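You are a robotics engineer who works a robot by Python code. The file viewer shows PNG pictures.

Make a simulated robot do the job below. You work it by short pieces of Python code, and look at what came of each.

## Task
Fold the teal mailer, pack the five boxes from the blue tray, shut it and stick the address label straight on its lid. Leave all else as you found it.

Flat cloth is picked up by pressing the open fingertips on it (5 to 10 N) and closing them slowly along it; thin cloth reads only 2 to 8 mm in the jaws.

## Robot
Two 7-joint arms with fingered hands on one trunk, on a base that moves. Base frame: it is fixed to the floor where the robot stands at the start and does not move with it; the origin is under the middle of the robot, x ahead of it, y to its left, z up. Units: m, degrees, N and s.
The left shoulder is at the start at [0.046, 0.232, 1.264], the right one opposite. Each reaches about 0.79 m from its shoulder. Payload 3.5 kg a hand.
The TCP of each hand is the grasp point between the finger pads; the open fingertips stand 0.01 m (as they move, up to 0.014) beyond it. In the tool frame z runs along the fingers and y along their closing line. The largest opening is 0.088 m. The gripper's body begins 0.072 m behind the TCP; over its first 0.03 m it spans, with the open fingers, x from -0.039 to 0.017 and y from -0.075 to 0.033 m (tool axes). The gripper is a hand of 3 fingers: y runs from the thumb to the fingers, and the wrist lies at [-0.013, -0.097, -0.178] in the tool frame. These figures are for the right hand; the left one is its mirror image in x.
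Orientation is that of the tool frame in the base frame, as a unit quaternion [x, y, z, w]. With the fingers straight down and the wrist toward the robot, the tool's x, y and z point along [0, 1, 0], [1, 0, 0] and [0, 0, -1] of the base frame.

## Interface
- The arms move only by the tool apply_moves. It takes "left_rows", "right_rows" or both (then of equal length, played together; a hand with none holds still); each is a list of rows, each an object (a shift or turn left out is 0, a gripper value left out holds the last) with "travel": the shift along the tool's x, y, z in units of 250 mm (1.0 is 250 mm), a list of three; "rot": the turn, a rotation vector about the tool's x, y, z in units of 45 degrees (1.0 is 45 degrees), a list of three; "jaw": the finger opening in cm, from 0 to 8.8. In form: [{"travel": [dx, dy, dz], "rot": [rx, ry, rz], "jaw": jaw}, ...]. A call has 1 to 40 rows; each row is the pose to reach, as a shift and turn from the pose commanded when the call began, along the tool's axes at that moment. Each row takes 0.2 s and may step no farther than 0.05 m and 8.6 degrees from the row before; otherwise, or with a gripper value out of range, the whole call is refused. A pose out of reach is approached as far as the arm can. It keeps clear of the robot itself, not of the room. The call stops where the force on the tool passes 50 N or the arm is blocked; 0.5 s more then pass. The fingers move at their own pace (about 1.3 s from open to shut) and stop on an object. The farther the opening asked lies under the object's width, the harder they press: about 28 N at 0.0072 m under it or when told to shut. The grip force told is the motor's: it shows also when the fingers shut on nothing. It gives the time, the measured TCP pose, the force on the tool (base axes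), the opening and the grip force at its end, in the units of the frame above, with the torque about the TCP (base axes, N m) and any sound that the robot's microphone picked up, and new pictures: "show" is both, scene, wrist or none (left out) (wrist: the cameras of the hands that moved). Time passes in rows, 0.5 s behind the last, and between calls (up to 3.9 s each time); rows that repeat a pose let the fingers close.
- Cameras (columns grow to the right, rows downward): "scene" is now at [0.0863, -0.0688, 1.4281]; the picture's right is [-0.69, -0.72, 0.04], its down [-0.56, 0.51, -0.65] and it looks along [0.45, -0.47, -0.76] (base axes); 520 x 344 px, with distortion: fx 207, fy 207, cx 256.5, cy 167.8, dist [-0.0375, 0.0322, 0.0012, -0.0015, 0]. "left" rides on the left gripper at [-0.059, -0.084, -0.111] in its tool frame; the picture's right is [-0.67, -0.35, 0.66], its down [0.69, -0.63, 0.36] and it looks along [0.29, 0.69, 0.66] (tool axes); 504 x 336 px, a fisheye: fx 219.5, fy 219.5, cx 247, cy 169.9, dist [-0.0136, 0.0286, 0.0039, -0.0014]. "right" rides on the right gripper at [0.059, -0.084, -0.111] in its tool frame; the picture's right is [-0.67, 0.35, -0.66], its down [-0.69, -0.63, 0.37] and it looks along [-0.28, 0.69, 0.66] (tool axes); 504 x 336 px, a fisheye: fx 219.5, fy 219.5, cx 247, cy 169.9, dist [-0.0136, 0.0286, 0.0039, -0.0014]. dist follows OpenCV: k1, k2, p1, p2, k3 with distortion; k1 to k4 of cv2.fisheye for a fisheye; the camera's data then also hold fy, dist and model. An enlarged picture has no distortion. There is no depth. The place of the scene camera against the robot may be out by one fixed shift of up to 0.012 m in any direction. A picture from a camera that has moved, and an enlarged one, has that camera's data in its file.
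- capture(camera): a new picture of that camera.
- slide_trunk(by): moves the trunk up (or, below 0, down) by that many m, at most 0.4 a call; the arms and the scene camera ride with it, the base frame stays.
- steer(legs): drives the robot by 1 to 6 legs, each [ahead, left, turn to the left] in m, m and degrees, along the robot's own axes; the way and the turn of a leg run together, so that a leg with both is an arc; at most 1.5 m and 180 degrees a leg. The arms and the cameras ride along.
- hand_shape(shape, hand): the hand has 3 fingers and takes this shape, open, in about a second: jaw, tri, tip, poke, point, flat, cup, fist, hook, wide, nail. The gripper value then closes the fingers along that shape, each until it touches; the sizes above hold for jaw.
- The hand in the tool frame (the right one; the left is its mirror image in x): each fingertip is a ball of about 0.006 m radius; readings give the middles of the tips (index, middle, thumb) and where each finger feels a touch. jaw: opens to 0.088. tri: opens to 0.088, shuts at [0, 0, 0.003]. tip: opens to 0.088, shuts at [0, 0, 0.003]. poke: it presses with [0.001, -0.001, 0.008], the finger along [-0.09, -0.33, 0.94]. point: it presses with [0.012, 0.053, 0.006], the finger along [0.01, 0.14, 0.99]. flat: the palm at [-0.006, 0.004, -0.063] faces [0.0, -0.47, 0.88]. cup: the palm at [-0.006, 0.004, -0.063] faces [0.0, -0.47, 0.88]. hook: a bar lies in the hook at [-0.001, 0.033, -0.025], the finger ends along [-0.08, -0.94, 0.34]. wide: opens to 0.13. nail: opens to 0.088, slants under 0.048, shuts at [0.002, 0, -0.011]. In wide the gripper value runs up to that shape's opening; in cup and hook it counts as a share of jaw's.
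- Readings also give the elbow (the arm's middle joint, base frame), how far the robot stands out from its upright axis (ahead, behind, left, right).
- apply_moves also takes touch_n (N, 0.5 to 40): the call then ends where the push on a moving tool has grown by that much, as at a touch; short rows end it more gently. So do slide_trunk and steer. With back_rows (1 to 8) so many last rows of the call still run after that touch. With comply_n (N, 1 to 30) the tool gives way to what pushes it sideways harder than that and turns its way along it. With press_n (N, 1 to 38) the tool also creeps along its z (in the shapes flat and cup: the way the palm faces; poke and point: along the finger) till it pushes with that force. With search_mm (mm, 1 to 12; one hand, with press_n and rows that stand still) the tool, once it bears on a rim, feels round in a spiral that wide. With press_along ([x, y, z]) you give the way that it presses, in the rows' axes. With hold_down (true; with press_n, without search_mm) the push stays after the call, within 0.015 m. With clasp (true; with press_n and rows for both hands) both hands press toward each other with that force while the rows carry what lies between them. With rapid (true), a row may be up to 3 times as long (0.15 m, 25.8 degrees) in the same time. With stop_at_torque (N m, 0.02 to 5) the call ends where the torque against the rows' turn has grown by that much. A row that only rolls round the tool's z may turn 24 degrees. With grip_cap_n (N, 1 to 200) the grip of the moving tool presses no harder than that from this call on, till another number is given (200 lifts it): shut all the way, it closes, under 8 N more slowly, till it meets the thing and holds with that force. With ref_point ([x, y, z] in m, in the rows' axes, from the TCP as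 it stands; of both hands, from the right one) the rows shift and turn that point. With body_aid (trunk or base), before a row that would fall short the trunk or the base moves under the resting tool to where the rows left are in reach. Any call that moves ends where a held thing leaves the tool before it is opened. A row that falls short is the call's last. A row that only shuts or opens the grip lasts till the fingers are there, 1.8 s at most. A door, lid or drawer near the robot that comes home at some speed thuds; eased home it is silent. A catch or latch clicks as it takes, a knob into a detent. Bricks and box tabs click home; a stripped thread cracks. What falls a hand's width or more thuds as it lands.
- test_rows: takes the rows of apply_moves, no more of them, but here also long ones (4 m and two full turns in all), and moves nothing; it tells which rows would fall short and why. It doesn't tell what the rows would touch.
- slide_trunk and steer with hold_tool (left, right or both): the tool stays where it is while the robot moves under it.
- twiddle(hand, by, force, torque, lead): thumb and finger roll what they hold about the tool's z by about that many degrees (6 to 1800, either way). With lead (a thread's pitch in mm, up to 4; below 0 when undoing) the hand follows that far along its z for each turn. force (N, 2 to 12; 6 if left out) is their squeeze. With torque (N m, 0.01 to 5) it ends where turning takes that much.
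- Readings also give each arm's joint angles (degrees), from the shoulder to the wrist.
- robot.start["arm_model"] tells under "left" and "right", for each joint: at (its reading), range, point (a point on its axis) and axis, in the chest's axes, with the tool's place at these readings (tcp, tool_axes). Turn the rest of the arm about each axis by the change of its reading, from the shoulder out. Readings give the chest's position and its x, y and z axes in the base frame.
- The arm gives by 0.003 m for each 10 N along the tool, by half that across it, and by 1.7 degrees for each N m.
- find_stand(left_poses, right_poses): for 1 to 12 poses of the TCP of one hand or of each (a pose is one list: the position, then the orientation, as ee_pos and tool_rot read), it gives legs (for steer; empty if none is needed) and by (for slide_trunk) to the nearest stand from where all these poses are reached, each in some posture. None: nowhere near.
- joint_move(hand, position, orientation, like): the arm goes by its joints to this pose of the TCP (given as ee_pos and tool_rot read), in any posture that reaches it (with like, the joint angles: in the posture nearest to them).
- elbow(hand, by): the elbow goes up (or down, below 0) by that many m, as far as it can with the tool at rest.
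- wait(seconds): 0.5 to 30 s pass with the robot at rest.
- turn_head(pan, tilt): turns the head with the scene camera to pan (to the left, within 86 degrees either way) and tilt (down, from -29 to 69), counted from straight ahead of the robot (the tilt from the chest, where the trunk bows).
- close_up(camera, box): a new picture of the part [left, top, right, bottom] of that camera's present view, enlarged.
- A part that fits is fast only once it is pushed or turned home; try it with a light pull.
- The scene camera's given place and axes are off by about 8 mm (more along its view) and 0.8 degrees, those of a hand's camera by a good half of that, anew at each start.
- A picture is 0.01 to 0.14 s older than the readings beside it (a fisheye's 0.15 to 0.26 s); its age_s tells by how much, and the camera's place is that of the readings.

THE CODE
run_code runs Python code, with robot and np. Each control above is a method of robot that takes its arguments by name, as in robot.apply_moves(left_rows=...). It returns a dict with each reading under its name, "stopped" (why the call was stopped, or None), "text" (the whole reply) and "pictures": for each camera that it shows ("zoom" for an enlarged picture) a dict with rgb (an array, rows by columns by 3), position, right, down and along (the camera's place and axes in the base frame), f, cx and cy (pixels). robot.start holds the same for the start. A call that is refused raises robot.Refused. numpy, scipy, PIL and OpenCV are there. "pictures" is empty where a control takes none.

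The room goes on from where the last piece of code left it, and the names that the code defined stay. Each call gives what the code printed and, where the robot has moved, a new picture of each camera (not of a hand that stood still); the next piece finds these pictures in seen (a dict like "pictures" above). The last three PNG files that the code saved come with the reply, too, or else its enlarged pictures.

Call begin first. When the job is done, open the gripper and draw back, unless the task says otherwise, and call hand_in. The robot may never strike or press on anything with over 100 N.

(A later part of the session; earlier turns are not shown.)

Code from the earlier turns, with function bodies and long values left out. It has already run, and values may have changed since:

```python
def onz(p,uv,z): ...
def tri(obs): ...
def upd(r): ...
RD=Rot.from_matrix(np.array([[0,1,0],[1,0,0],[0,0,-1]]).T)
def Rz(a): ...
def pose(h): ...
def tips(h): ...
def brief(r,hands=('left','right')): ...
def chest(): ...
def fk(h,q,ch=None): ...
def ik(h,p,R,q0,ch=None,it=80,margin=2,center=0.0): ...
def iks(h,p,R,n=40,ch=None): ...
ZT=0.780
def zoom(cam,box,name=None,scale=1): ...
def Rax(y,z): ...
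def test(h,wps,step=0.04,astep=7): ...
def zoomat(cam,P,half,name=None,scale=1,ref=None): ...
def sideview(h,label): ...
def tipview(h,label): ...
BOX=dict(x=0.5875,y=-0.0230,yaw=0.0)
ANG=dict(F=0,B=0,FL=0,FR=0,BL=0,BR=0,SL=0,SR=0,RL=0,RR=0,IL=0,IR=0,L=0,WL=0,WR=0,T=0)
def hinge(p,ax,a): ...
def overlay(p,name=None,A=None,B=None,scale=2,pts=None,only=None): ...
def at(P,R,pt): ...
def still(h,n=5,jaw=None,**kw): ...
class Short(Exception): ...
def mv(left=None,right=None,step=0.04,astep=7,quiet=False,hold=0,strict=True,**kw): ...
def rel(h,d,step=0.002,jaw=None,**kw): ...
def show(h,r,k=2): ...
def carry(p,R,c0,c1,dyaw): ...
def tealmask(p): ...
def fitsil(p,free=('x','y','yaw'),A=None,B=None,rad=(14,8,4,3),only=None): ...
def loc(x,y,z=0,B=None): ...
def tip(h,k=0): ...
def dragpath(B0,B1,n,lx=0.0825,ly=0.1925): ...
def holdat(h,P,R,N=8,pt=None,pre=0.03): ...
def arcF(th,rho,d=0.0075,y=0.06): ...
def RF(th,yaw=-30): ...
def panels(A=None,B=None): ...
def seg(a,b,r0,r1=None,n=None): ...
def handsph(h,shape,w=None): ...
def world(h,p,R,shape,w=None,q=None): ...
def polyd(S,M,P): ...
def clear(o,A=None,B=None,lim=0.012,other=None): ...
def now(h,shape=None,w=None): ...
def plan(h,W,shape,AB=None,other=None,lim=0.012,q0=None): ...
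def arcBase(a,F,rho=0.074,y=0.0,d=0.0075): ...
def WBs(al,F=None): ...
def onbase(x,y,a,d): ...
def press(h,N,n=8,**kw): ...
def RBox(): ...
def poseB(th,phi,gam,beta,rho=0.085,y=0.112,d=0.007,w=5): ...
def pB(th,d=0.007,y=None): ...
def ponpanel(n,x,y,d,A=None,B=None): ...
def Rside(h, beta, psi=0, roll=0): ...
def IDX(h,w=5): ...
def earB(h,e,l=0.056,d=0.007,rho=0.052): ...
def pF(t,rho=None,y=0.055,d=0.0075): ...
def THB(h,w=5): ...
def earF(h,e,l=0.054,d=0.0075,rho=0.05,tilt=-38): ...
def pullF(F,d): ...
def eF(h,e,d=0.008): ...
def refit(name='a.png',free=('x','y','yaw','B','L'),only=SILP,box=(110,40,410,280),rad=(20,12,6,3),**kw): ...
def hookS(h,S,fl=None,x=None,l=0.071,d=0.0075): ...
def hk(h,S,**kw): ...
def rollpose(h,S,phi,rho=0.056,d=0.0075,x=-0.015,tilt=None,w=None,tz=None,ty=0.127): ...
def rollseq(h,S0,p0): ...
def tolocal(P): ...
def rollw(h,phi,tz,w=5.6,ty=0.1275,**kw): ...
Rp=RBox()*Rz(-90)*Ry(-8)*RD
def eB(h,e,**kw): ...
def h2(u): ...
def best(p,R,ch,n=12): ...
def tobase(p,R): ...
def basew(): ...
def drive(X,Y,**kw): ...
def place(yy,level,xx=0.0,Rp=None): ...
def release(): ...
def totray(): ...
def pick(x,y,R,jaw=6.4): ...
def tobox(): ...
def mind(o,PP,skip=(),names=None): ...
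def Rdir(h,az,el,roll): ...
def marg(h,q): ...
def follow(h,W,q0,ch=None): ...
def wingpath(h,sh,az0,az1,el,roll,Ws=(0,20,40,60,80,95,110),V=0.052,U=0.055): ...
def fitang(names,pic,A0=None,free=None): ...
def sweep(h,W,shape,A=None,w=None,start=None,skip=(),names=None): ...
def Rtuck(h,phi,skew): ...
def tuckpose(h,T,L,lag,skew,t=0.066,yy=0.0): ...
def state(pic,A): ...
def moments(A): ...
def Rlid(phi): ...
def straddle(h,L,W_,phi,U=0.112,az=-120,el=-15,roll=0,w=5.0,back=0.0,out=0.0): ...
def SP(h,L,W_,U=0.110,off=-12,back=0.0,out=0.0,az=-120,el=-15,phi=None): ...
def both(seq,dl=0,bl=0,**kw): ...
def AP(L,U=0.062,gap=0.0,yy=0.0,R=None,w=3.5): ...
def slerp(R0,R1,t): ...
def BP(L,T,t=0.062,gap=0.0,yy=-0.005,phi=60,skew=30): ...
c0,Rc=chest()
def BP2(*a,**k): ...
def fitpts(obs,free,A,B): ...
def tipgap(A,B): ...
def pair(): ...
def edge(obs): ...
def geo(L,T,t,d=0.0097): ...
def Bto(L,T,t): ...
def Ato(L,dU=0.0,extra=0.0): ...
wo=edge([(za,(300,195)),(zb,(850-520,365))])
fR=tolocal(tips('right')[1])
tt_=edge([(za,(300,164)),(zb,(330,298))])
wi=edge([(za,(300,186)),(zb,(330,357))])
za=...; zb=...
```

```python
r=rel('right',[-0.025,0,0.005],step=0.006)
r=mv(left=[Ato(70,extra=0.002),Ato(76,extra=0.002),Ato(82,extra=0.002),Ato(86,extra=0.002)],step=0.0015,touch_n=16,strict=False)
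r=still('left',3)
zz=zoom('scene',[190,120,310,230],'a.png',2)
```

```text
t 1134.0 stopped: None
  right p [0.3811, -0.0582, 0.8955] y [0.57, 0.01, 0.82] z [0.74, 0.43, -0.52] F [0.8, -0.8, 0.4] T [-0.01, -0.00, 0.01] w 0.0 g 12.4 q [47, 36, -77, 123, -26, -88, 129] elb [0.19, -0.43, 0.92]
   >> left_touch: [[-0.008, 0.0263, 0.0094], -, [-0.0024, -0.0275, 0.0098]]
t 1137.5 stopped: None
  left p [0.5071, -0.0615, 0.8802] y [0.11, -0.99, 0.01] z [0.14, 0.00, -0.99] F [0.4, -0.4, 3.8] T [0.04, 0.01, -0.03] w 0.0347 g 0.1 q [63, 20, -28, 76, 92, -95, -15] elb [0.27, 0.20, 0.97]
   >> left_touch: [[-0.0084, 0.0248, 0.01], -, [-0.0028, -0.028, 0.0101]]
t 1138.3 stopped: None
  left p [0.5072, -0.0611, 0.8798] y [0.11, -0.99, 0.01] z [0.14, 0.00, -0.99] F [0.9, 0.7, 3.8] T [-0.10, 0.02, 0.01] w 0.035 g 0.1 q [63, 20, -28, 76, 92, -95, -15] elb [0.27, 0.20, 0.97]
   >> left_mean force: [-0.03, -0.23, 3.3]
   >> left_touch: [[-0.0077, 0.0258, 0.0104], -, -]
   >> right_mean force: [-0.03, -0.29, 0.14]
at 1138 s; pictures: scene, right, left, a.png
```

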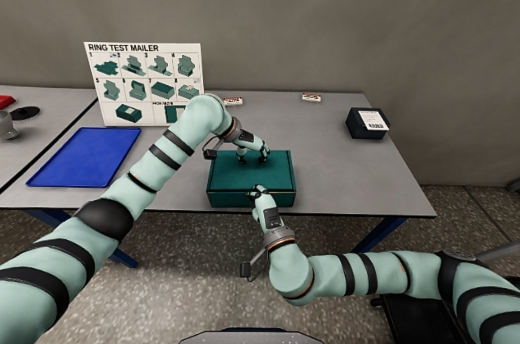

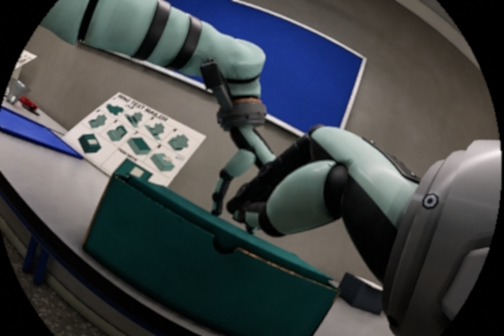

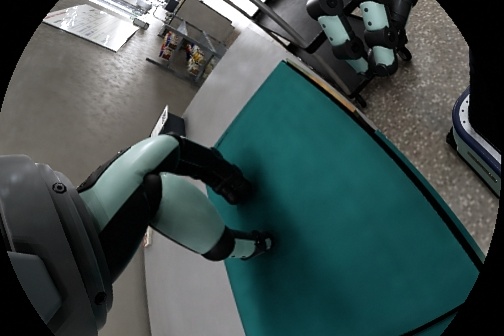

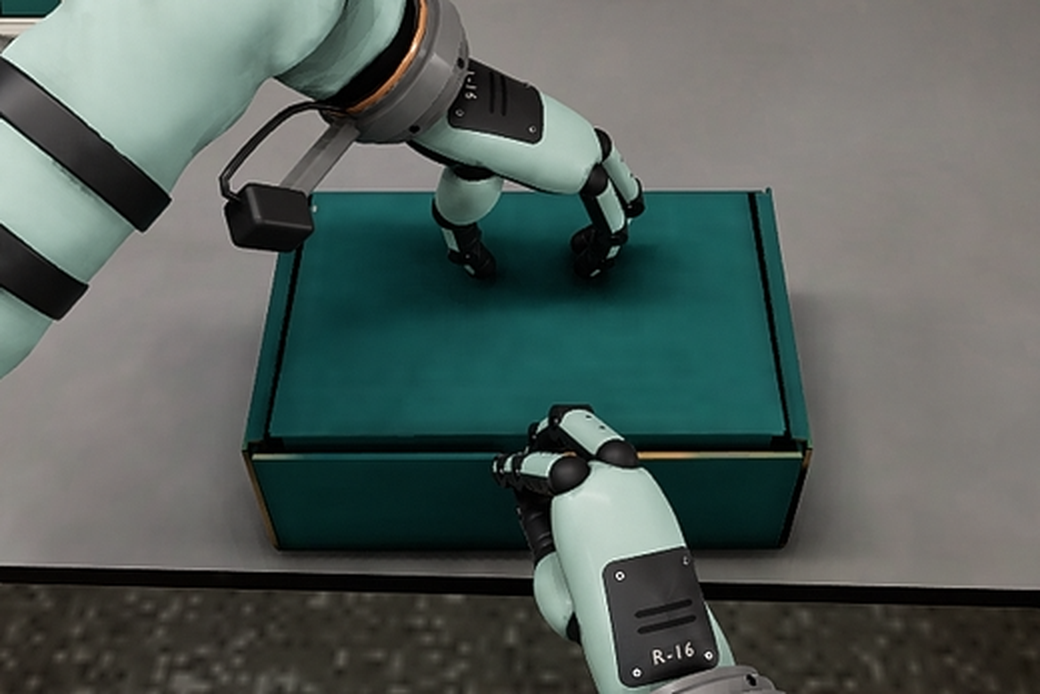

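```python
r=rel('right',[-0.03,-0.02,0.01],step=0.01)
p,R=pose('left'); RA2=RBox()*Rz(-88)*RD
r=mv(left=[(p+np.array([0,0,0.02]),R)],step=0.004,hold=2)
zz=zoom('scene',[190,120,310,230],'b.png',1)
pf=loc(-0.045,0,0.0)
r=mv(left=[(np.array([pf[0],pf[1],0.905]),RA2)],step=0.01,hold=1)
r=mv(left=[(np.array([pf[0],pf[1],0.866]),RA2)],step=0.001,touch_n=9,strict=False); print(r.get('heard'))
r=still('left',3)
zz=zoom('scene',[190,120,310,230],'a.png',2)
```

```text
t 1141.7 stopped: None
  right p [0.3508, -0.0768, 0.9038] y [0.57, 0.01, 0.82] z [0.74, 0.43, -0.52] F [0.3, 0.3, -0.2] T [-0.00, -0.02, 0.00] w 0.0 g 11.5 q [44, 40, -78, 131, -27, -91, 128] elb [0.18, -0.45, 0.92]
   >> left_touch: [[-0.0086, 0.0239, 0.0093], -, [-0.0022, -0.0277, 0.0104]]
t 1143.2 stopped: None
  left p [0.5073, -0.0598, 0.8971] y [0.11, -0.99, 0.01] z [0.14, 0.00, -0.99] F [0.0, 0.0, -0.2] T [0.00, 0.01, 0.00] w 0.0357 g 0.3 q [65, 20, -28, 77, 94, -97, -12] elb [0.27, 0.20, 0.98]
   >> left_mean force: [0.26, -0.06, -0.27]
   >> right_mean force: [-0.25, -0.75, 0.18]
t 1145.2 stopped: None
  left p [0.4414, -0.0588, 0.9055] y [0.04, -1.00, -0.00] z [0.00, 0.00, -1.00] F [0.5, 1.1, 0.3] T [-0.00, 0.03, -0.03] w 0.0357 g 0.1 q [62, 25, -31, 89, 105, -103, -0] elb [0.26, 0.23, 0.98]
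t 1153.7 stopped: stopped in row 40 (left hand): the force on the tool changed by as much as was asked; the commanded pose now lies on the row's line, as far along as the tool got
  left p [0.4423, -0.0600, 0.8715] y [0.04, -1.00, 0.00] z [0.00, -0.00, -1.00] F [-0.4, 0.1, 3.4] T [-0.08, -0.04, 0.01] w 0.0348 g 0.1 q [59, 23, -31, 87, 101, -101, -5] elb [0.25, 0.23, 0.96]
   >> left_touch: [-, [0.0117, 0.0215, 0.0103], -]
   >> stopped in row 40 (left hand): the force on the tool changed by as much as was asked; the commanded pose now lies on the row's line, as far along as the tool got
None
t 1154.7 stopped: None
  left p [0.4424, -0.0598, 0.8716] y [0.04, -1.00, 0.00] z [0.00, -0.00, -1.00] F [0.7, 0.7, 2.7] T [-0.01, -0.04, 0.03] w 0.035 g 0.1 q [59, 23, -31, 87, 101, -101, -5] elb [0.25, 0.23, 0.96]
   >> left_mean force: [0.18, 0.41, 3.5]
   >> left_touch: [-, [0.0122, 0.0223, 0.0095], -]
   >> right_mean force: [0.09, 0.02, -0.18]
at 1155 s; pictures: scene, right, left, b.png, a.png
```

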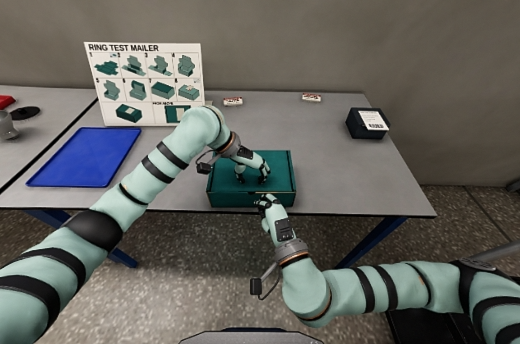

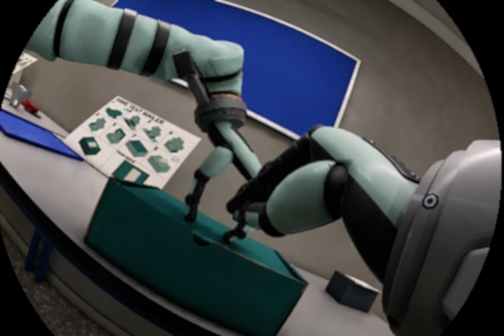

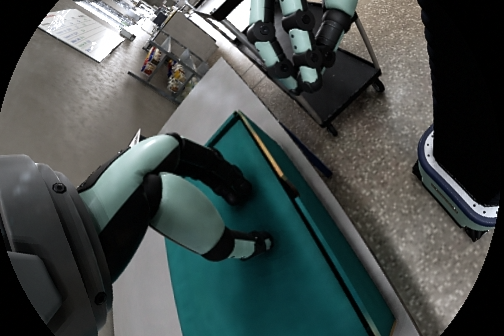

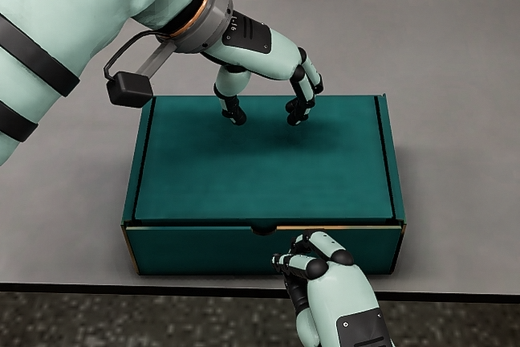

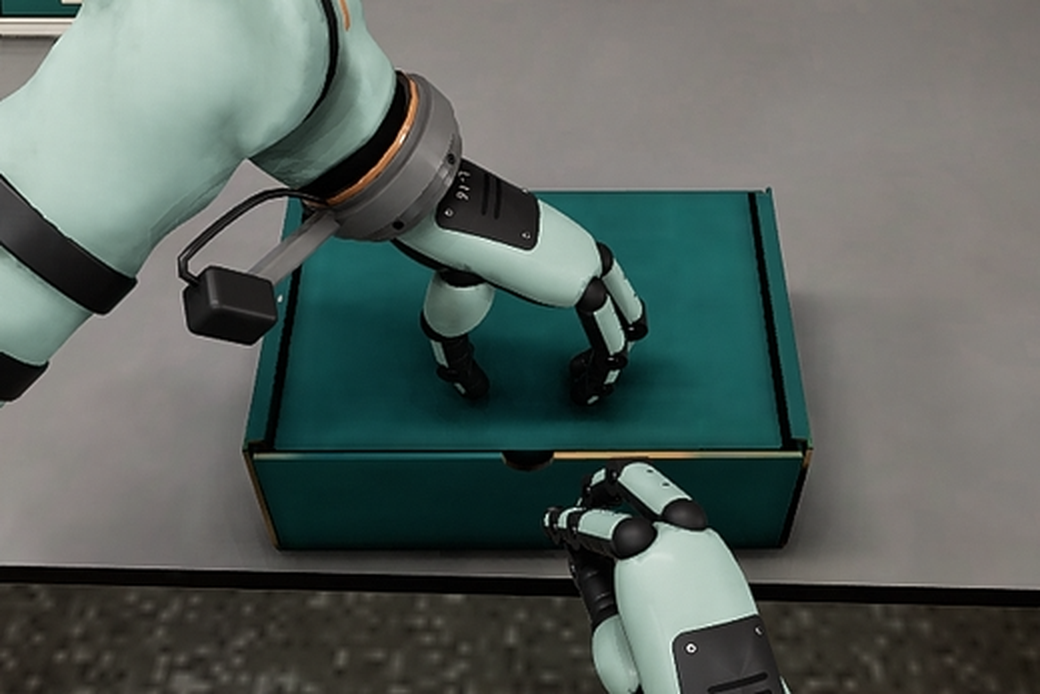

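```python
p,R=pose('left')
r=mv(left=[(p+np.array([0,0,0.02]),R)],step=0.003)
r=mv(left=[(np.array([0.47,0.10,0.93]),Rz(-75)*RD)],step=0.03)
r=robot.wait(seconds=8); upd(r); print(r.get('heard'))
zz=zoom('scene',[190,120,310,230],'a.png',2)
zl=zoomat('left',loc(0,0.03,0.086),100,'b.png',2)
zr=zoomat('right',loc(-0.05,0.0,0.086),120,'c.png',2)
```

```text
t 1158.5 stopped: None
  left p [0.4425, -0.0598, 0.8909] y [0.04, -1.00, -0.00] z [0.00, 0.00, -1.00] F [-1.0, 0.9, 0.0] T [-0.01, 0.00, 0.03] w 0.035 g 0.0 q [61, 24, -31, 88, 104, -103, -2] elb [0.26, 0.23, 0.97]
t 1160.6 stopped: None
  left p [0.4704, 0.1016, 0.9301] y [0.26, -0.97, 0.00] z [-0.00, -0.00, -1.00] F [0.6, -0.2, 0.7] T [-0.00, 0.01, 0.04] w 0.035 g 0.1 q [56, 44, -20, 92, 115, -106, -1] elb [0.23, 0.33, 0.99]
None
at 1170 s; pictures: scene, left, a.png, b.png, c.png
```

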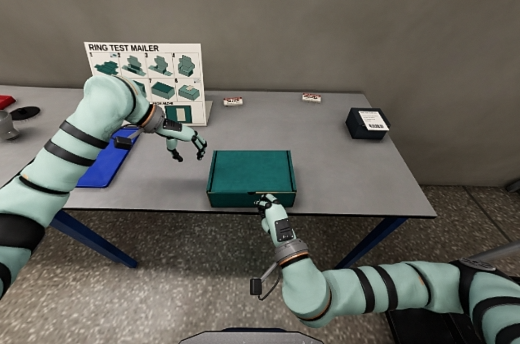

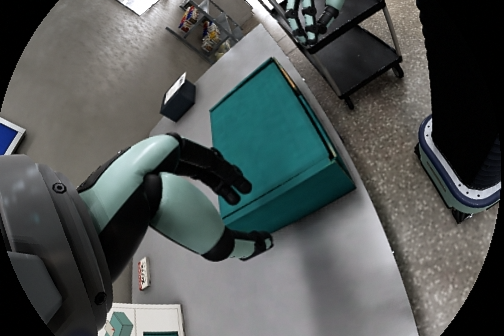

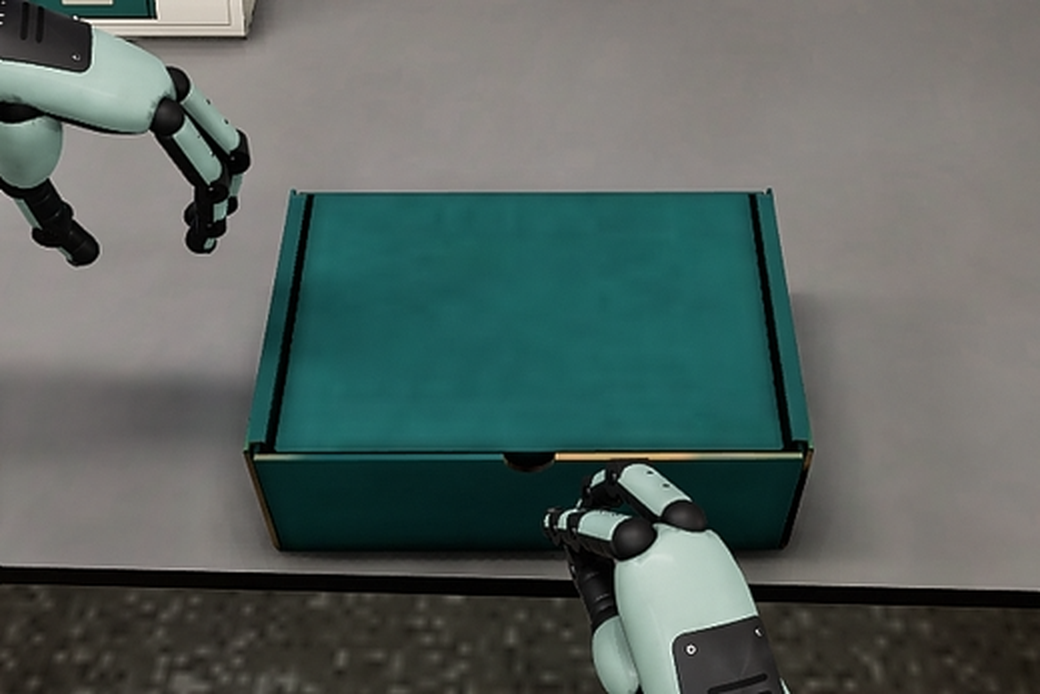

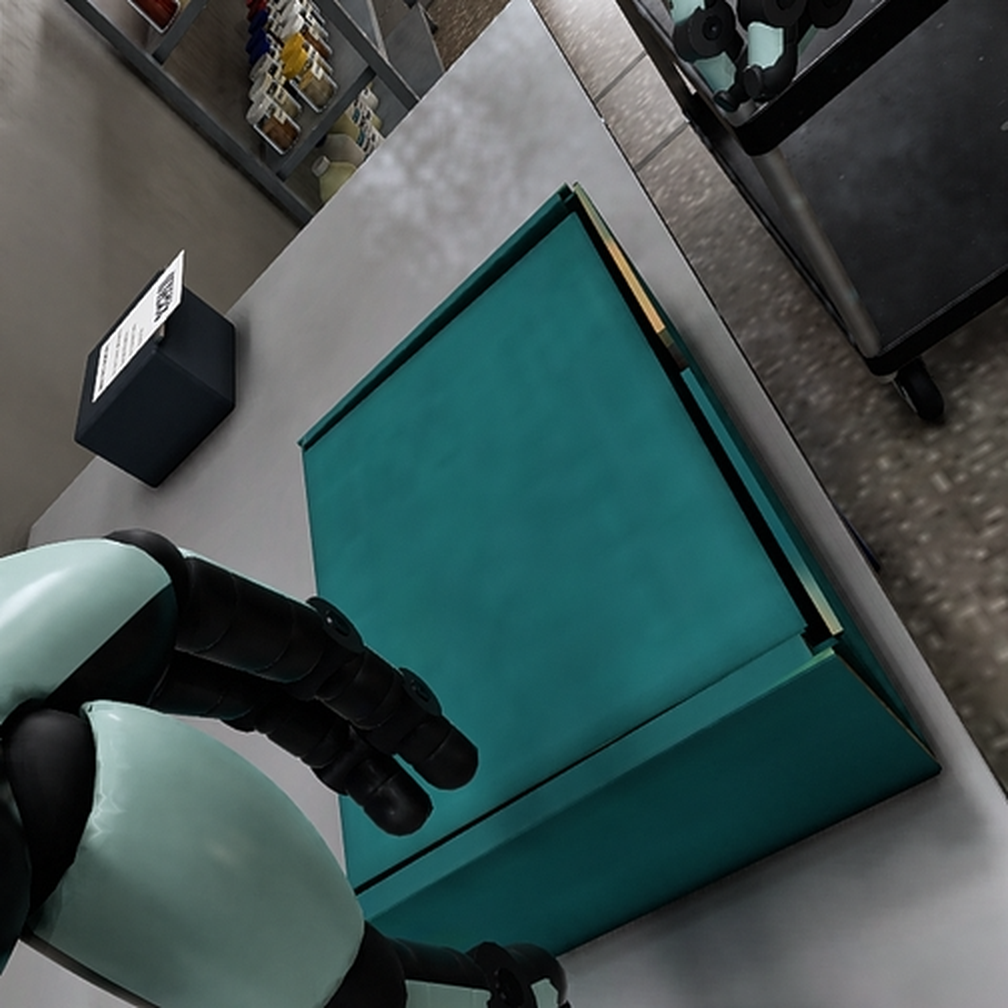

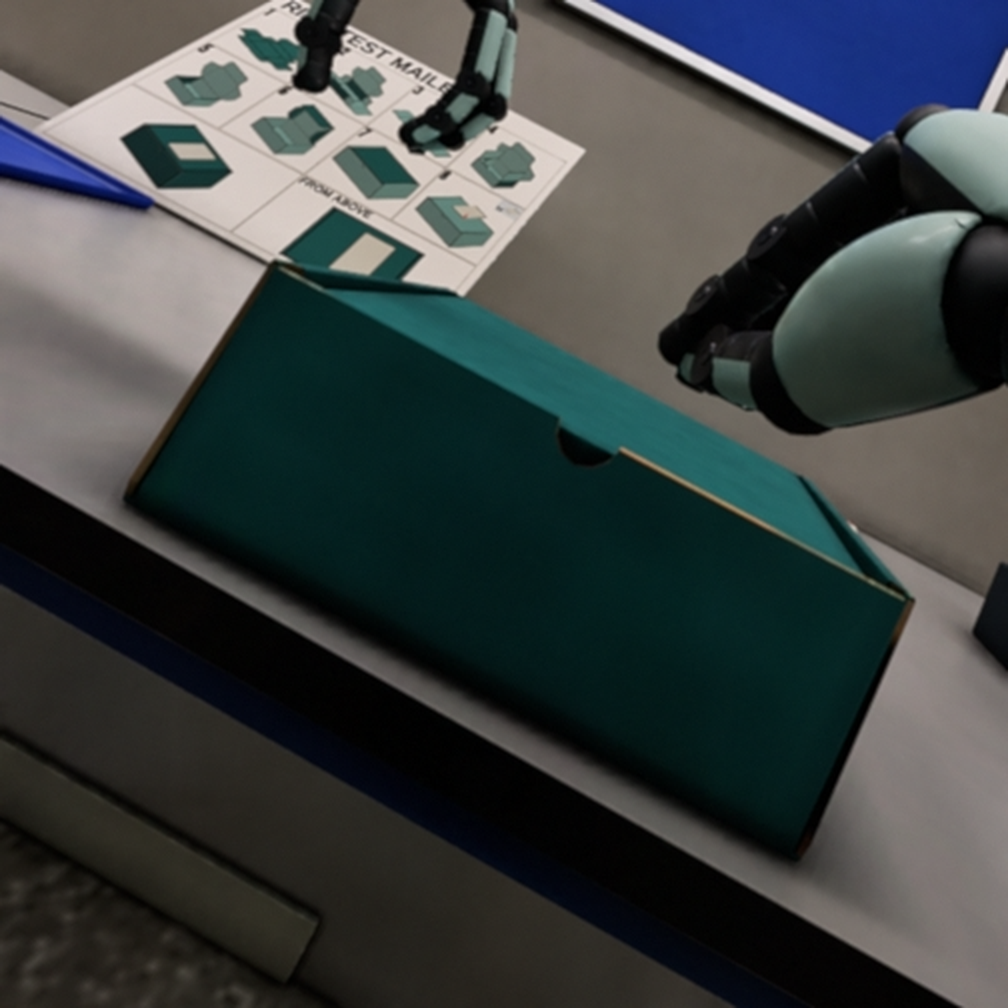

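```python
ANG.update(L=92.5,T=88,WL=90,WR=90)
zd=zoom('scene',[335,98,405,146],'a.png',2)
zl=zoomat('left',np.array([0.76,-0.50,0.83]),25,'b.png',2)
print(basew())
```

```text
[-0.0724 -0.0731  0.45  ]
at 1172 s; pictures: a.png, b.png
```

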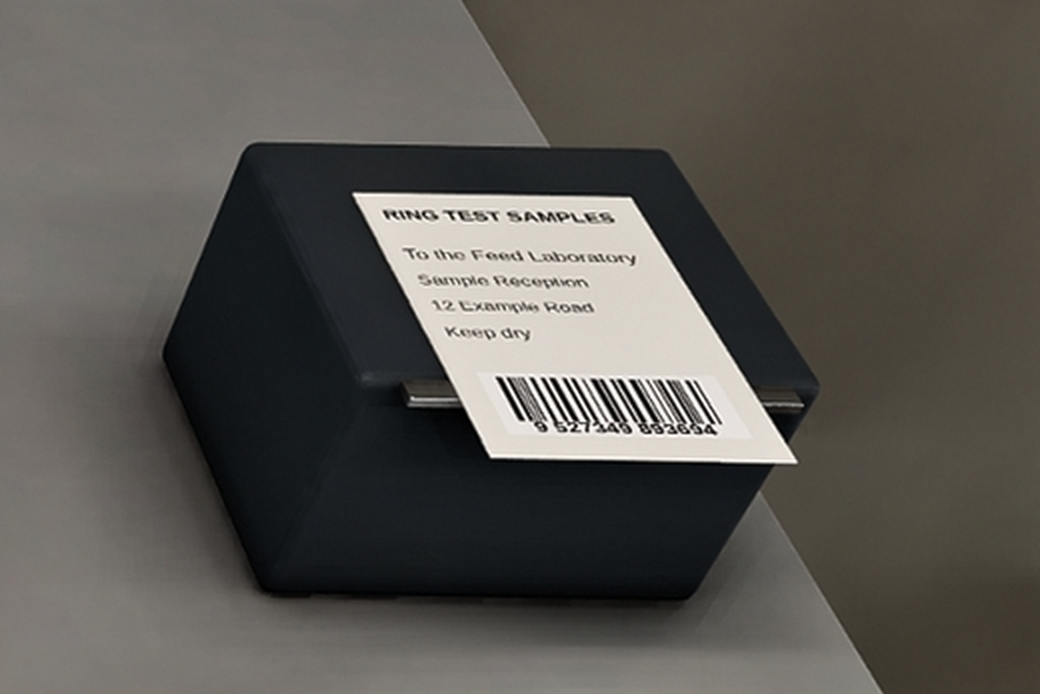

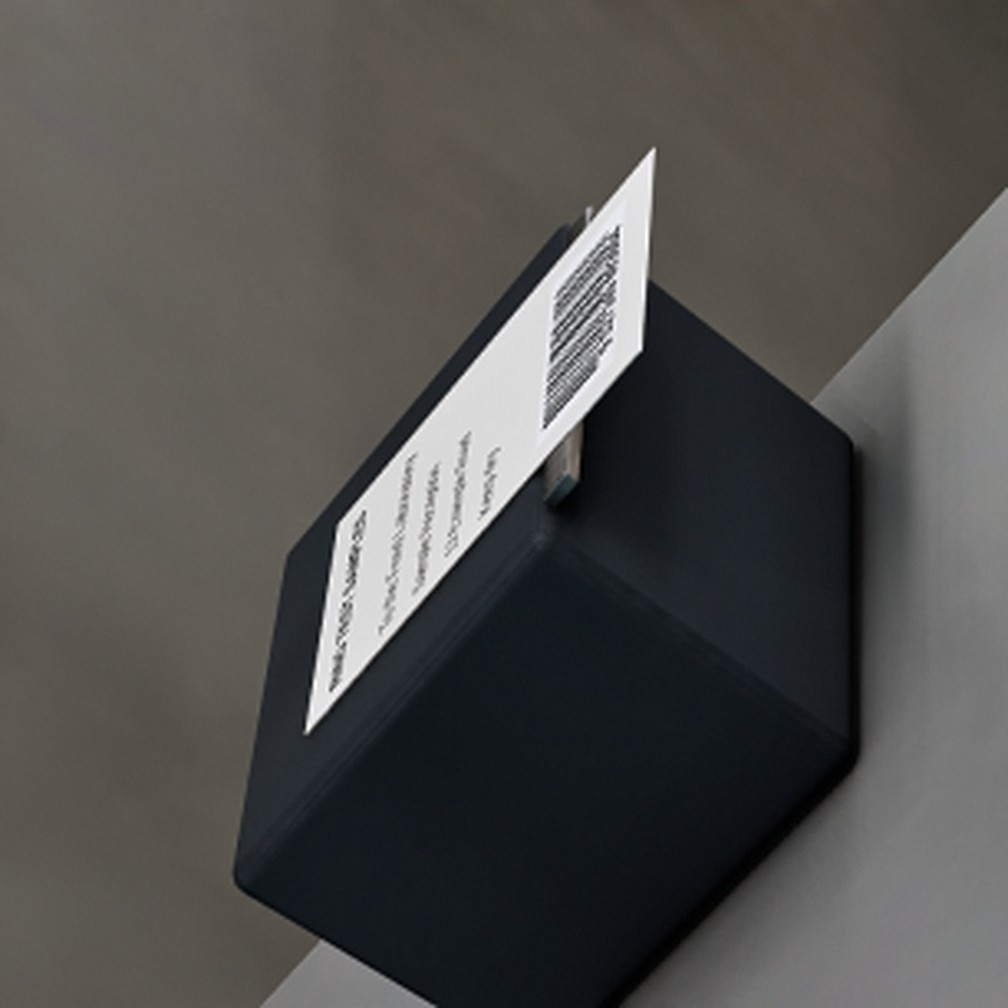

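```python
for n,a,b in [('lab far-left',(352,192),(304,737)),('lab far-right',(631,197),(337,525)),('lab near-left',(490,459),(642,351)),('lab near-right',(797,464),(656,147)),('bar left',(408,398),(572,480)),('disp top near-left',(362,385),(540,540)),('disp top far-left',(250,146),(236,878)),('disp bot near-left',(264,590),(855,755)),('disp bot near-right',(690,597),(853,440))]:
    print(n,tri([(zd,h2(a)),(zl,h2(b))]))
```

```text
lab far-left (array([ 0.8114, -0.4679,  0.8539]), [0.0005, 0.0005])
lab far-right (array([ 0.811 , -0.5444,  0.854 ]), [0.0005, 0.0005])
lab near-left (array([ 0.6962, -0.4679,  0.8534]), [0.0005, 0.0005])
lab near-right (array([ 0.6955, -0.544 ,  0.8538]), [0.0007, 0.0007])
bar left (array([ 0.7212, -0.4559,  0.8519]), [0.0012, 0.0012])
disp top near-left (array([ 0.73  , -0.4472,  0.8509]), [0.0002, 0.0002])
disp top far-left (array([ 0.8357, -0.4472,  0.8523]), [0.0005, 0.0005])
disp bot near-left (array([ 0.7296, -0.4473,  0.7794]), [0.0011, 0.0011])
disp bot near-right (array([ 0.7298, -0.5649,  0.7795]), [0.0011, 0.0011])
at 1172 s; pictures: none, as the robot has not moved
```

```python
print(CART,DISP,SHEET)
def Rp(phi,skew=0,yaw=0):
    f=np.radians(phi); z=np.array([np.sin(f),0,-np.cos(f)]); y=np.array([np.cos(f),0,np.sin(f)])
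    return Rz(yaw+skew)*Rax(y,z)
PIN=np.array([0.707,-0.506,0.8535])
c0,Rc=chest(); b=basew(); print(c0,b)
for X,Y in [(0.03,-0.12),(0.05,-0.18),(0.0,-0.2)]:
    ch=(c0+np.array([X-b[0],Y-b[1],0]),Rc)
    for phi in (60,):
        R=Rp(phi); p=at(PIN,R,np.array([0,0,0.003]))
        q,e=ik('right',p,R,np.array([50,20,-60,70,-20,-60,110.]),ch=ch); o_=fk('right',q,ch=ch)
        print(X,Y,phi,q.round(),round(e,4),[np.round(v,3).tolist() for v in o_ if isinstance(v,np.ndarray) and v.ndim==1])
        s=iks('right',p,R,n=16,ch=ch); seen_=[]
        for m,q,el in s:
            if any(np.abs(q-q2).max()<30 for q2 in seen_): continue
            seen_.append(q); print('     ',round(m),q.round(),el.round(2))
            if len(seen_)>2: break
o_=world('right',p,R,'jaw',0.1); print({k:round(float((v[:,2]-v[:,3]).min()-ZT),3) for k,v in o_.items()})
```

```text
Traceback (most recent call last):
  File "code192", line 1, in <module>
    print(CART,DISP,SHEET)
          ^^^^
NameError: name 'CART' is not defined
at 1172 s; pictures: none, as the robot has not moved
```

```python
def Rp(phi,skew=0,yaw=0):
    f=np.radians(phi); z=np.array([np.sin(f),0,-np.cos(f)]); y=np.array([np.cos(f),0,np.sin(f)])
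    return Rz(yaw+skew)*Rax(y,z)
PIN=np.array([0.707,-0.506,0.8535])
c0,Rc=chest(); b=basew(); print(c0,b)
for X,Y in [(0.03,-0.12),(0.05,-0.18),(0.0,-0.2)]:
    ch=(c0+np.array([X-b[0],Y-b[1],0]),Rc)
    for phi in (60,):
        R=Rp(phi); p=at(PIN,R,np.array([0,0,0.003]))
        q,e=ik('right',p,R,np.array([50,20,-60,70,-20,-60,110.]),ch=ch)
        print(X,Y,phi,q.round(),round(e,4))
        s=iks('right',p,R,n=16,ch=ch); seen_=[]
        for m,q,el in s:
            if any(np.abs(q-q2).max()<30 for q2 in seen_): continue
            seen_.append(q); print('     ',round(m),q.round(),el.round(2))
            if len(seen_)>2: break
o_=world('right',p,R,'jaw',0.1); print({k:round(float((v[:,2]-v[:,3]).min()-ZT),3) for k,v in o_.items()})
r=robot.turn_head(pan=-50,tilt=35); upd(r)
```

```text
[-0.047  -0.0707  1.1238] [-0.0724 -0.0731  0.45  ]
0.03 -0.12 60 [ 37.  59. -47.  75. -67. -41. 158.] 0.0
      69 [ 28.  47. -22.  75.  80.  23. -41.] [ 0.22 -0.55  0.92]
      65 [ 51.  65. -74.  76.  99.  56. -42.] [ 0.28 -0.59  1.03]
      58 [ 25.  35.  -4.  75.  49.   9. -18.] [ 0.22 -0.51  0.89]
0.05 -0.18 60 [ 36.  57. -48.  86. -53. -48. 143.] 0.0
      58 [ 26.  45. -26.  86.  99.  31. -67.] [ 0.23 -0.61  0.91]
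      57 [ 53.  64. -78.  87. 105.  65. -57.] [ 0.31 -0.64  1.03]
      49 [ 21.  26.  -1.  86. -74.  -7. 103.] [ 0.22 -0.54  0.86]
0.0 -0.2 60 [ 44.  50. -50.  74. -56. -44. 144.] 0.0
      58 [ 55.  55. -71.  74. 106.  56. -55.] [ 0.28 -0.63  1.  ]
      47 [ 32.  31. -15.  73. -82. -18. 125.] [ 0.22 -0.57  0.89]
      42 [ 31.  19.   3.  73.  44.   3. -28.] [ 0.21 -0.52  0.86]
{'index': 0.075, 'middle': 0.075, 'thumb': 0.06, 'palm': 0.078, 'wrist': 0.035, 'cam': 0.035}
at 1176 s; pictures: scene
```

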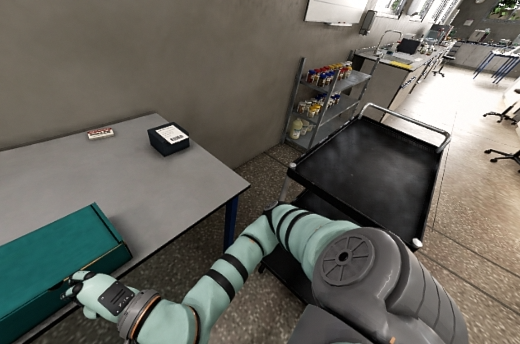

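```python
r=robot.turn_head(pan=-25,tilt=40); upd(r)
p,R=pose('right')
Wr=[(np.array([0.36,-0.12,0.95]),R,0.0),(np.array([0.40,-0.28,0.95]),Rp(55,10),2.4)]
Wl=[(np.array([0.42,0.16,0.98]),Rz(-75)*RD)]
tr=test('right',Wr); tl=test('left',Wl); print(tr,tl,sweep('right',Wr,'jaw'))
if 'every row' in tr and 'every row' in tl:
    mv(right=Wr,step=0.03); mv(left=Wl)
    r=drive(0.04,-0.11); brief(r)
    R=Rp(60); pP=at(PIN,R,np.array([0,0,0.003]))
    Wr=[(np.array([0.58,-0.45,0.92]),R,2.4),(pP+np.array([-0.05,0,0.01]),R,2.4),(pP,R,2.4)]
    print(test('right',Wr)); plan('right',Wr,'jaw',lim=0.06)
```

```text
every row is in reach
right fingertips at the last pose, as now bent (base frame): [[0.252, -0.418, 0.948], [0.25, -0.432, 0.949], [0.248, -0.424, 0.948]] every row is in reach
left fingertips at the last pose, as now bent (base frame): [[0.438, -0.051, 0.978], [0.451, -0.053, 0.978], [0.45, -0.005, 0.978]] [(63, 'middle/F'), (73, 'thumb/SR')]
t 1182.2 stopped: None
  right p [0.3993, -0.2809, 0.9497] y [0.57, 0.10, 0.82] z [0.80, 0.15, -0.58] F [-0.2, 1.0, -0.2] T [-0.01, -0.02, -0.01] w 0.0227 g 0.1 q [44, 80, -69, 142, -20, -81, 132] elb [0.11, -0.59, 1.07]
t 1183.9 stopped: None
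  left p [0.4171, 0.1591, 0.9799] y [0.26, -0.97, 0.00] z [0.00, 0.00, -1.00] F [0.6, -0.4, 0.6] T [0.00, -0.01, 0.01] w 0.035 g 0.1 q [50, 57, -14, 103, 129, -109, 4] elb [0.19, 0.39, 1.02]
drive None [ 0.0404 -0.106   0.25  ] None
t 1185.8 stopped: None
  left p [0.5315, 0.1208, 0.9811] y [0.26, -0.97, -0.00] z [0.00, 0.00, -1.00] F [-0.2, -0.1, 0.3] T [0.04, -0.01, 0.01] w 0.035 g 0.0 q [50, 58, -14, 104, 129, -109, 4] elb [0.30, 0.35, 1.02]
  right p [0.5130, -0.3193, 0.9490] y [0.57, 0.10, 0.82] z [0.81, 0.14, -0.57] F [-0.3, 0.5, -0.4] T [0.00, 0.02, 0.02] w 0.0227 g 0.0 q [44, 81, -69, 142, -20, -81, 132] elb [0.23, -0.62, 1.07]
every row is in reach
right fingertips at the last pose, as now bent (base frame): [[0.446, -0.753, 0.869], [0.44, -0.765, 0.869], [0.426, -0.749, 0.838]]
0 [0.580, -0.450, 0.920] e0.000 [34, 84, -60, 120, -34, -71, 150] elb [0.20, -0.63, 1.08] 
1 [0.654, -0.506, 0.865] e0.000 [36, 72, -59, 91, -53, -56, 161] elb [0.23, -0.61, 1.03] middle/DISP:21 index/DISP:21 wrist/table:45 cam/table:45 fore/table:47
2 [0.704, -0.506, 0.855] e0.000 [41, 64, -57, 78, -60, -48, 163] elb [0.26, -0.58, 1.00] thumb/DISP:-7 index/DISP:7 middle/DISP:7 wrist/table:35 cam/table:35 fore/table:37 thumb/table:51
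at 1186 s; pictures: scene, right, left
```

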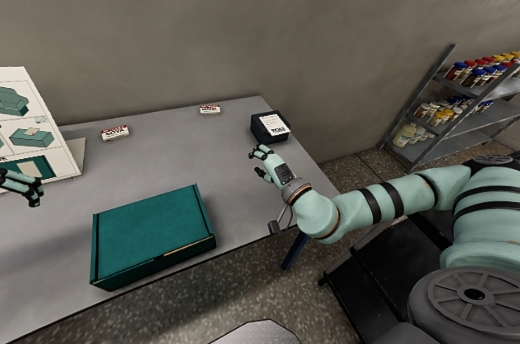

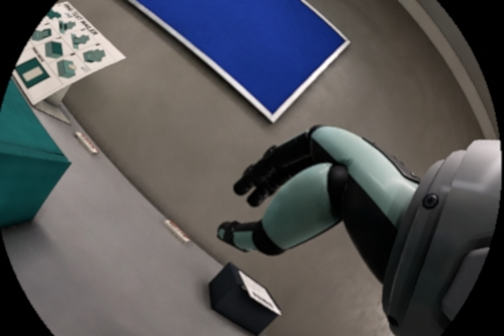

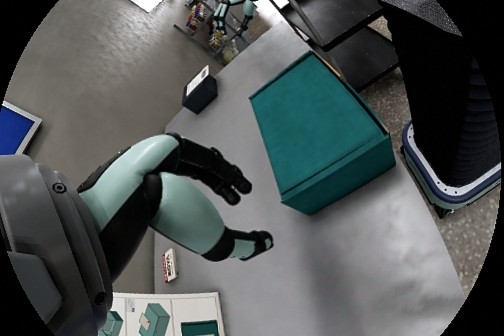

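```python
PIN=np.array([0.711,-0.506,0.8535]); RPk=Rp(63); pP=at(PIN,RPk,np.array([0,0,0.003]))
Wr=[(np.array([0.58,-0.45,0.92]),RPk,2.4),(pP+np.array([-0.07,0,0.012]),RPk,2.4),(pP+np.array([-0.045,0,0.0]),RPk,2.4)]
t=test('right',Wr+[(pP,RPk)]); print(t)
if 'every row' in t:
    r=mv(right=Wr,step=0.015,hold=3)
    zs_=zoomat('scene',PIN+np.array([0.03,0,0]),24,'a.png',2)
    zr_=zoomat('right',PIN,70,'b.png',2)
    zl_=zoomat('left',PIN+np.array([-0.03,0,0]),42,'c.png',2)
```

```text
every row is in reach
right fingertips at the last pose, as now bent (base frame): [[0.449, -0.754, 0.869], [0.443, -0.767, 0.87], [0.43, -0.751, 0.837]]
t 1191.0 stopped: None
  right p [0.6643, -0.5089, 0.8548] y [0.45, 0.00, 0.89] z [0.89, 0.01, -0.45] F [0.3, 0.3, -0.1] T [-0.01, -0.04, 0.01] w 0.0227 g 0.0 q [44, 71, -71, 87, -51, -64, 170] elb [0.25, -0.61, 1.03]
   >> left_mean force: [-0.01, -0.2, -0.02]
   >> right_mean force: [0.01, -0.08, -0.28]
at 1191 s; pictures: scene, right, a.png, b.png, c.png
```

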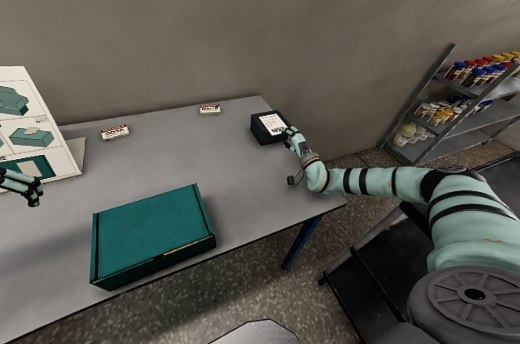

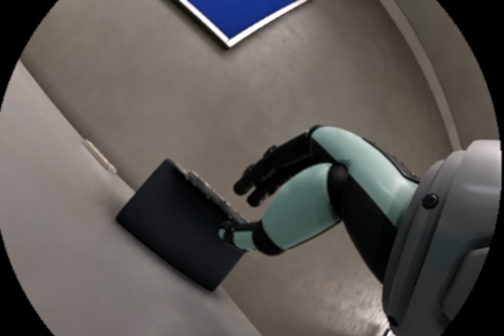

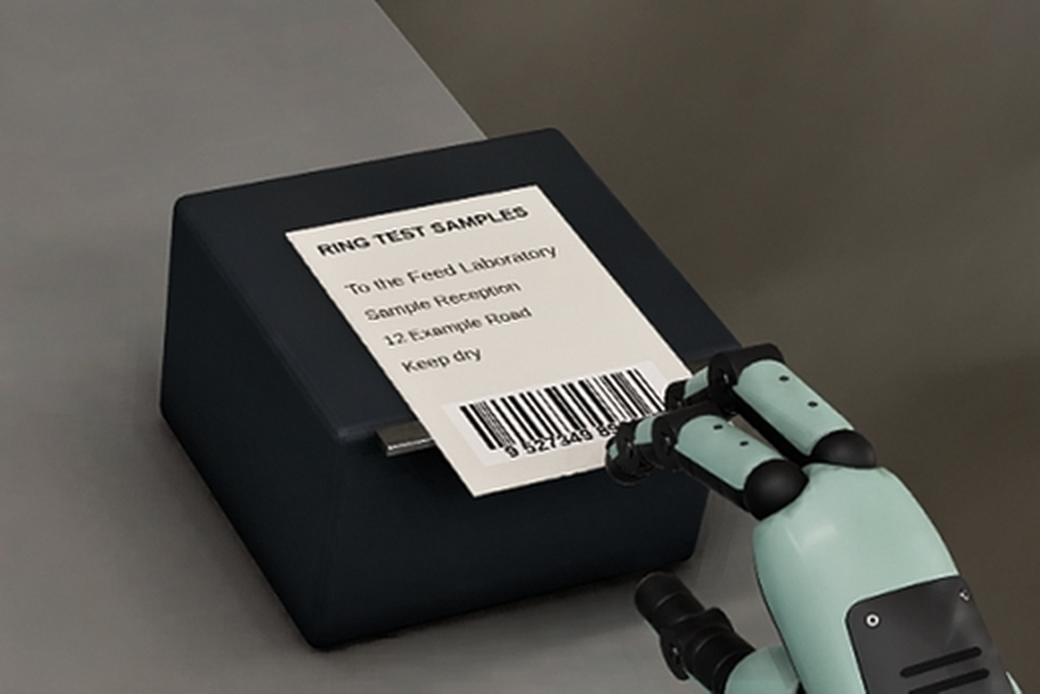

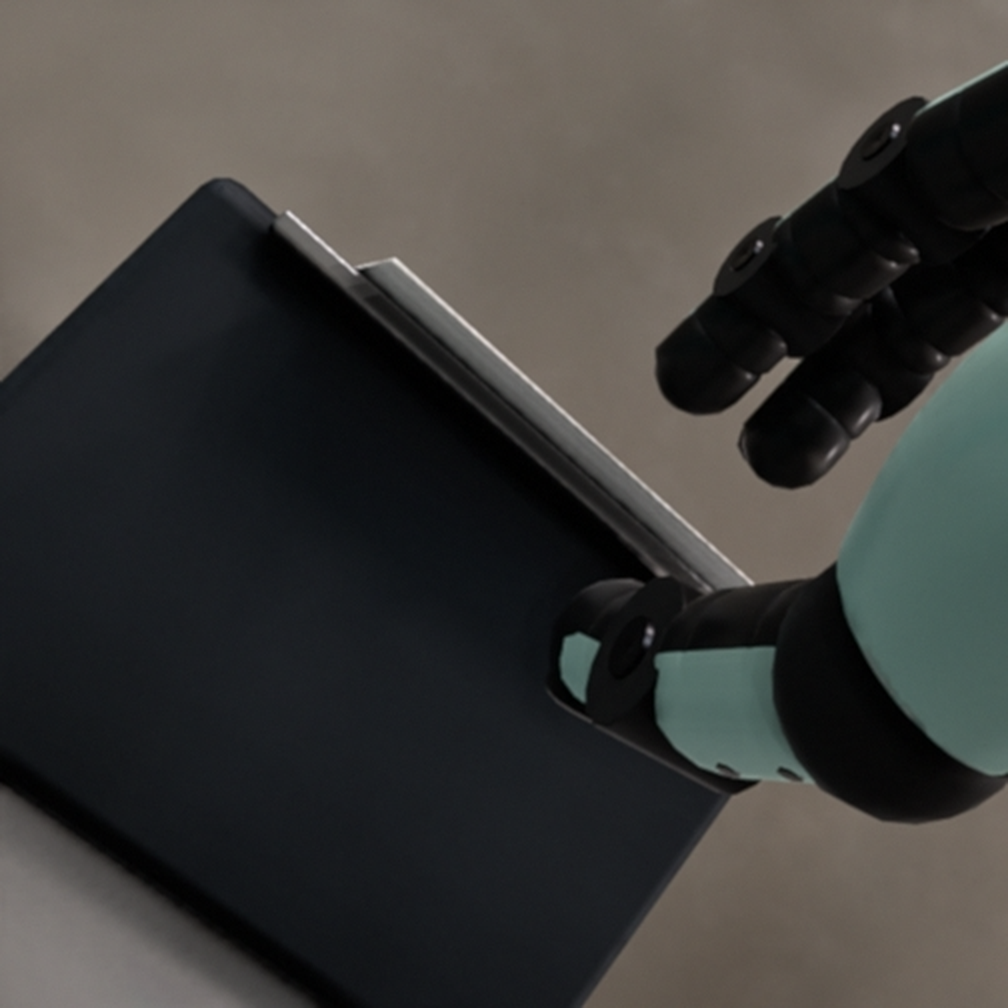

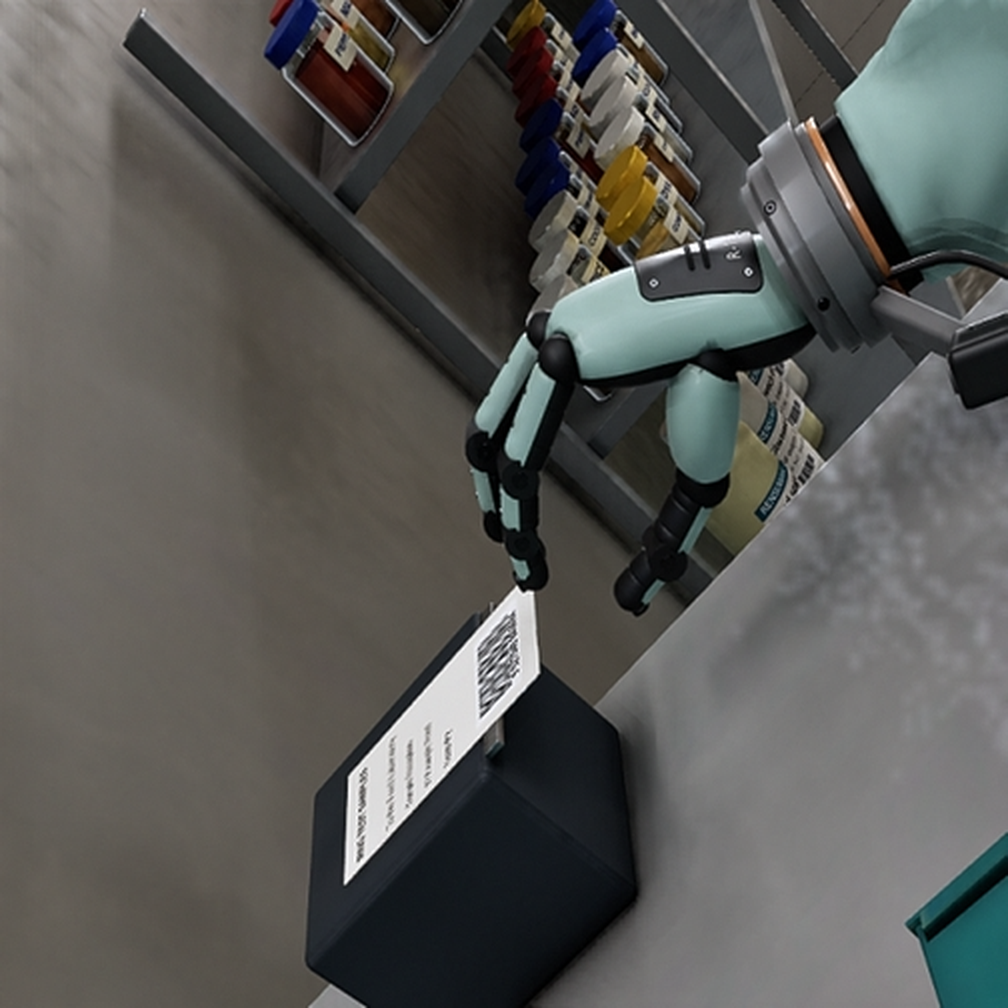

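```python
print(tri([(zs_,h2((474,497))),(zr_,h2((393,258))),(zl_,h2((541,670)))]))
print(tri([(zr_,h2((393,258))),(zl_,h2((541,670)))]))
print(tri([(zs_,h2((286,233))),(zl_,h2((344,884)))]),tri([(zs_,h2((537,185))),(zl_,h2((346,778)))]))
r=robot.elbow(hand='right',by=-0.07); upd(r); brief(r,('right',))
```

```text
(array([ 0.6929, -0.468 ,  0.8544]), [0.0009, 0.0028, 0.0025])
(array([ 0.6936, -0.4681,  0.8548]), [0.0026, 0.0026])
(array([ 0.8111, -0.4702,  0.8512]), [0.0002, 0.0002]) (array([ 0.8134, -0.5486,  0.85  ]), [0.0007, 0.0007])
t 1192.2 stopped: None
  right p [0.6641, -0.5087, 0.8547] y [0.45, 0.00, 0.89] z [0.89, 0.01, -0.45] F [-0.3, 0.1, 0.2] T [-0.02, 0.02, -0.02] w 0.0227 g 0.0 q [25, 61, -37, 86, -71, -44, 158] elb [0.21, -0.59, 0.97]
at 1192 s; pictures: scene
```

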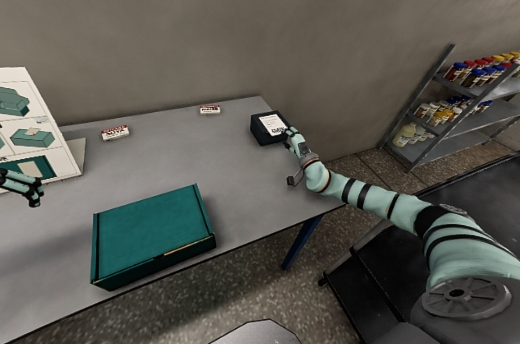

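```python
o_=zr_['position']; d=onz(zr_,h2((393,258)),0.86)[0]-o_
for X in (0.693,0.696): print(o_+d*(X-o_[0])/d[0])
PIN=np.array([0.710,-0.506,0.853]); pP=at(PIN,RPk,np.array([0,0,0.003]))
r=mv(right=[(pP,RPk,2.4)],step=0.004,hold=3)
print(tips('right'))
zr_=zoomat('right',PIN,60,'b.png',2)
zl_=zoomat('left',PIN+np.array([-0.0,0,0]),25,'c.png',2)
```

```text
[ 0.693  -0.4692  0.8571]
[ 0.696  -0.4695  0.8576]
t 1195.1 stopped: None
  right p [0.7074, -0.5030, 0.8564] y [0.46, -0.00, 0.89] z [0.89, -0.00, -0.46] F [-0.6, -0.9, 0.3] T [0.00, 0.01, -0.01] w 0.0227 g 0.0 q [33, 56, -40, 76, -74, -40, 159] elb [0.24, -0.57, 0.96]
   >> left_mean force: [0.04, 0.38, -0.28]
   >> right_mean force: [-0.36, -0.1, -0.02]
[[ 0.719  -0.4977  0.8702]
 [ 0.7188 -0.5119  0.8705]
 [ 0.7007 -0.5023  0.8385]]
at 1195 s; pictures: scene, right, b.png, c.png
```

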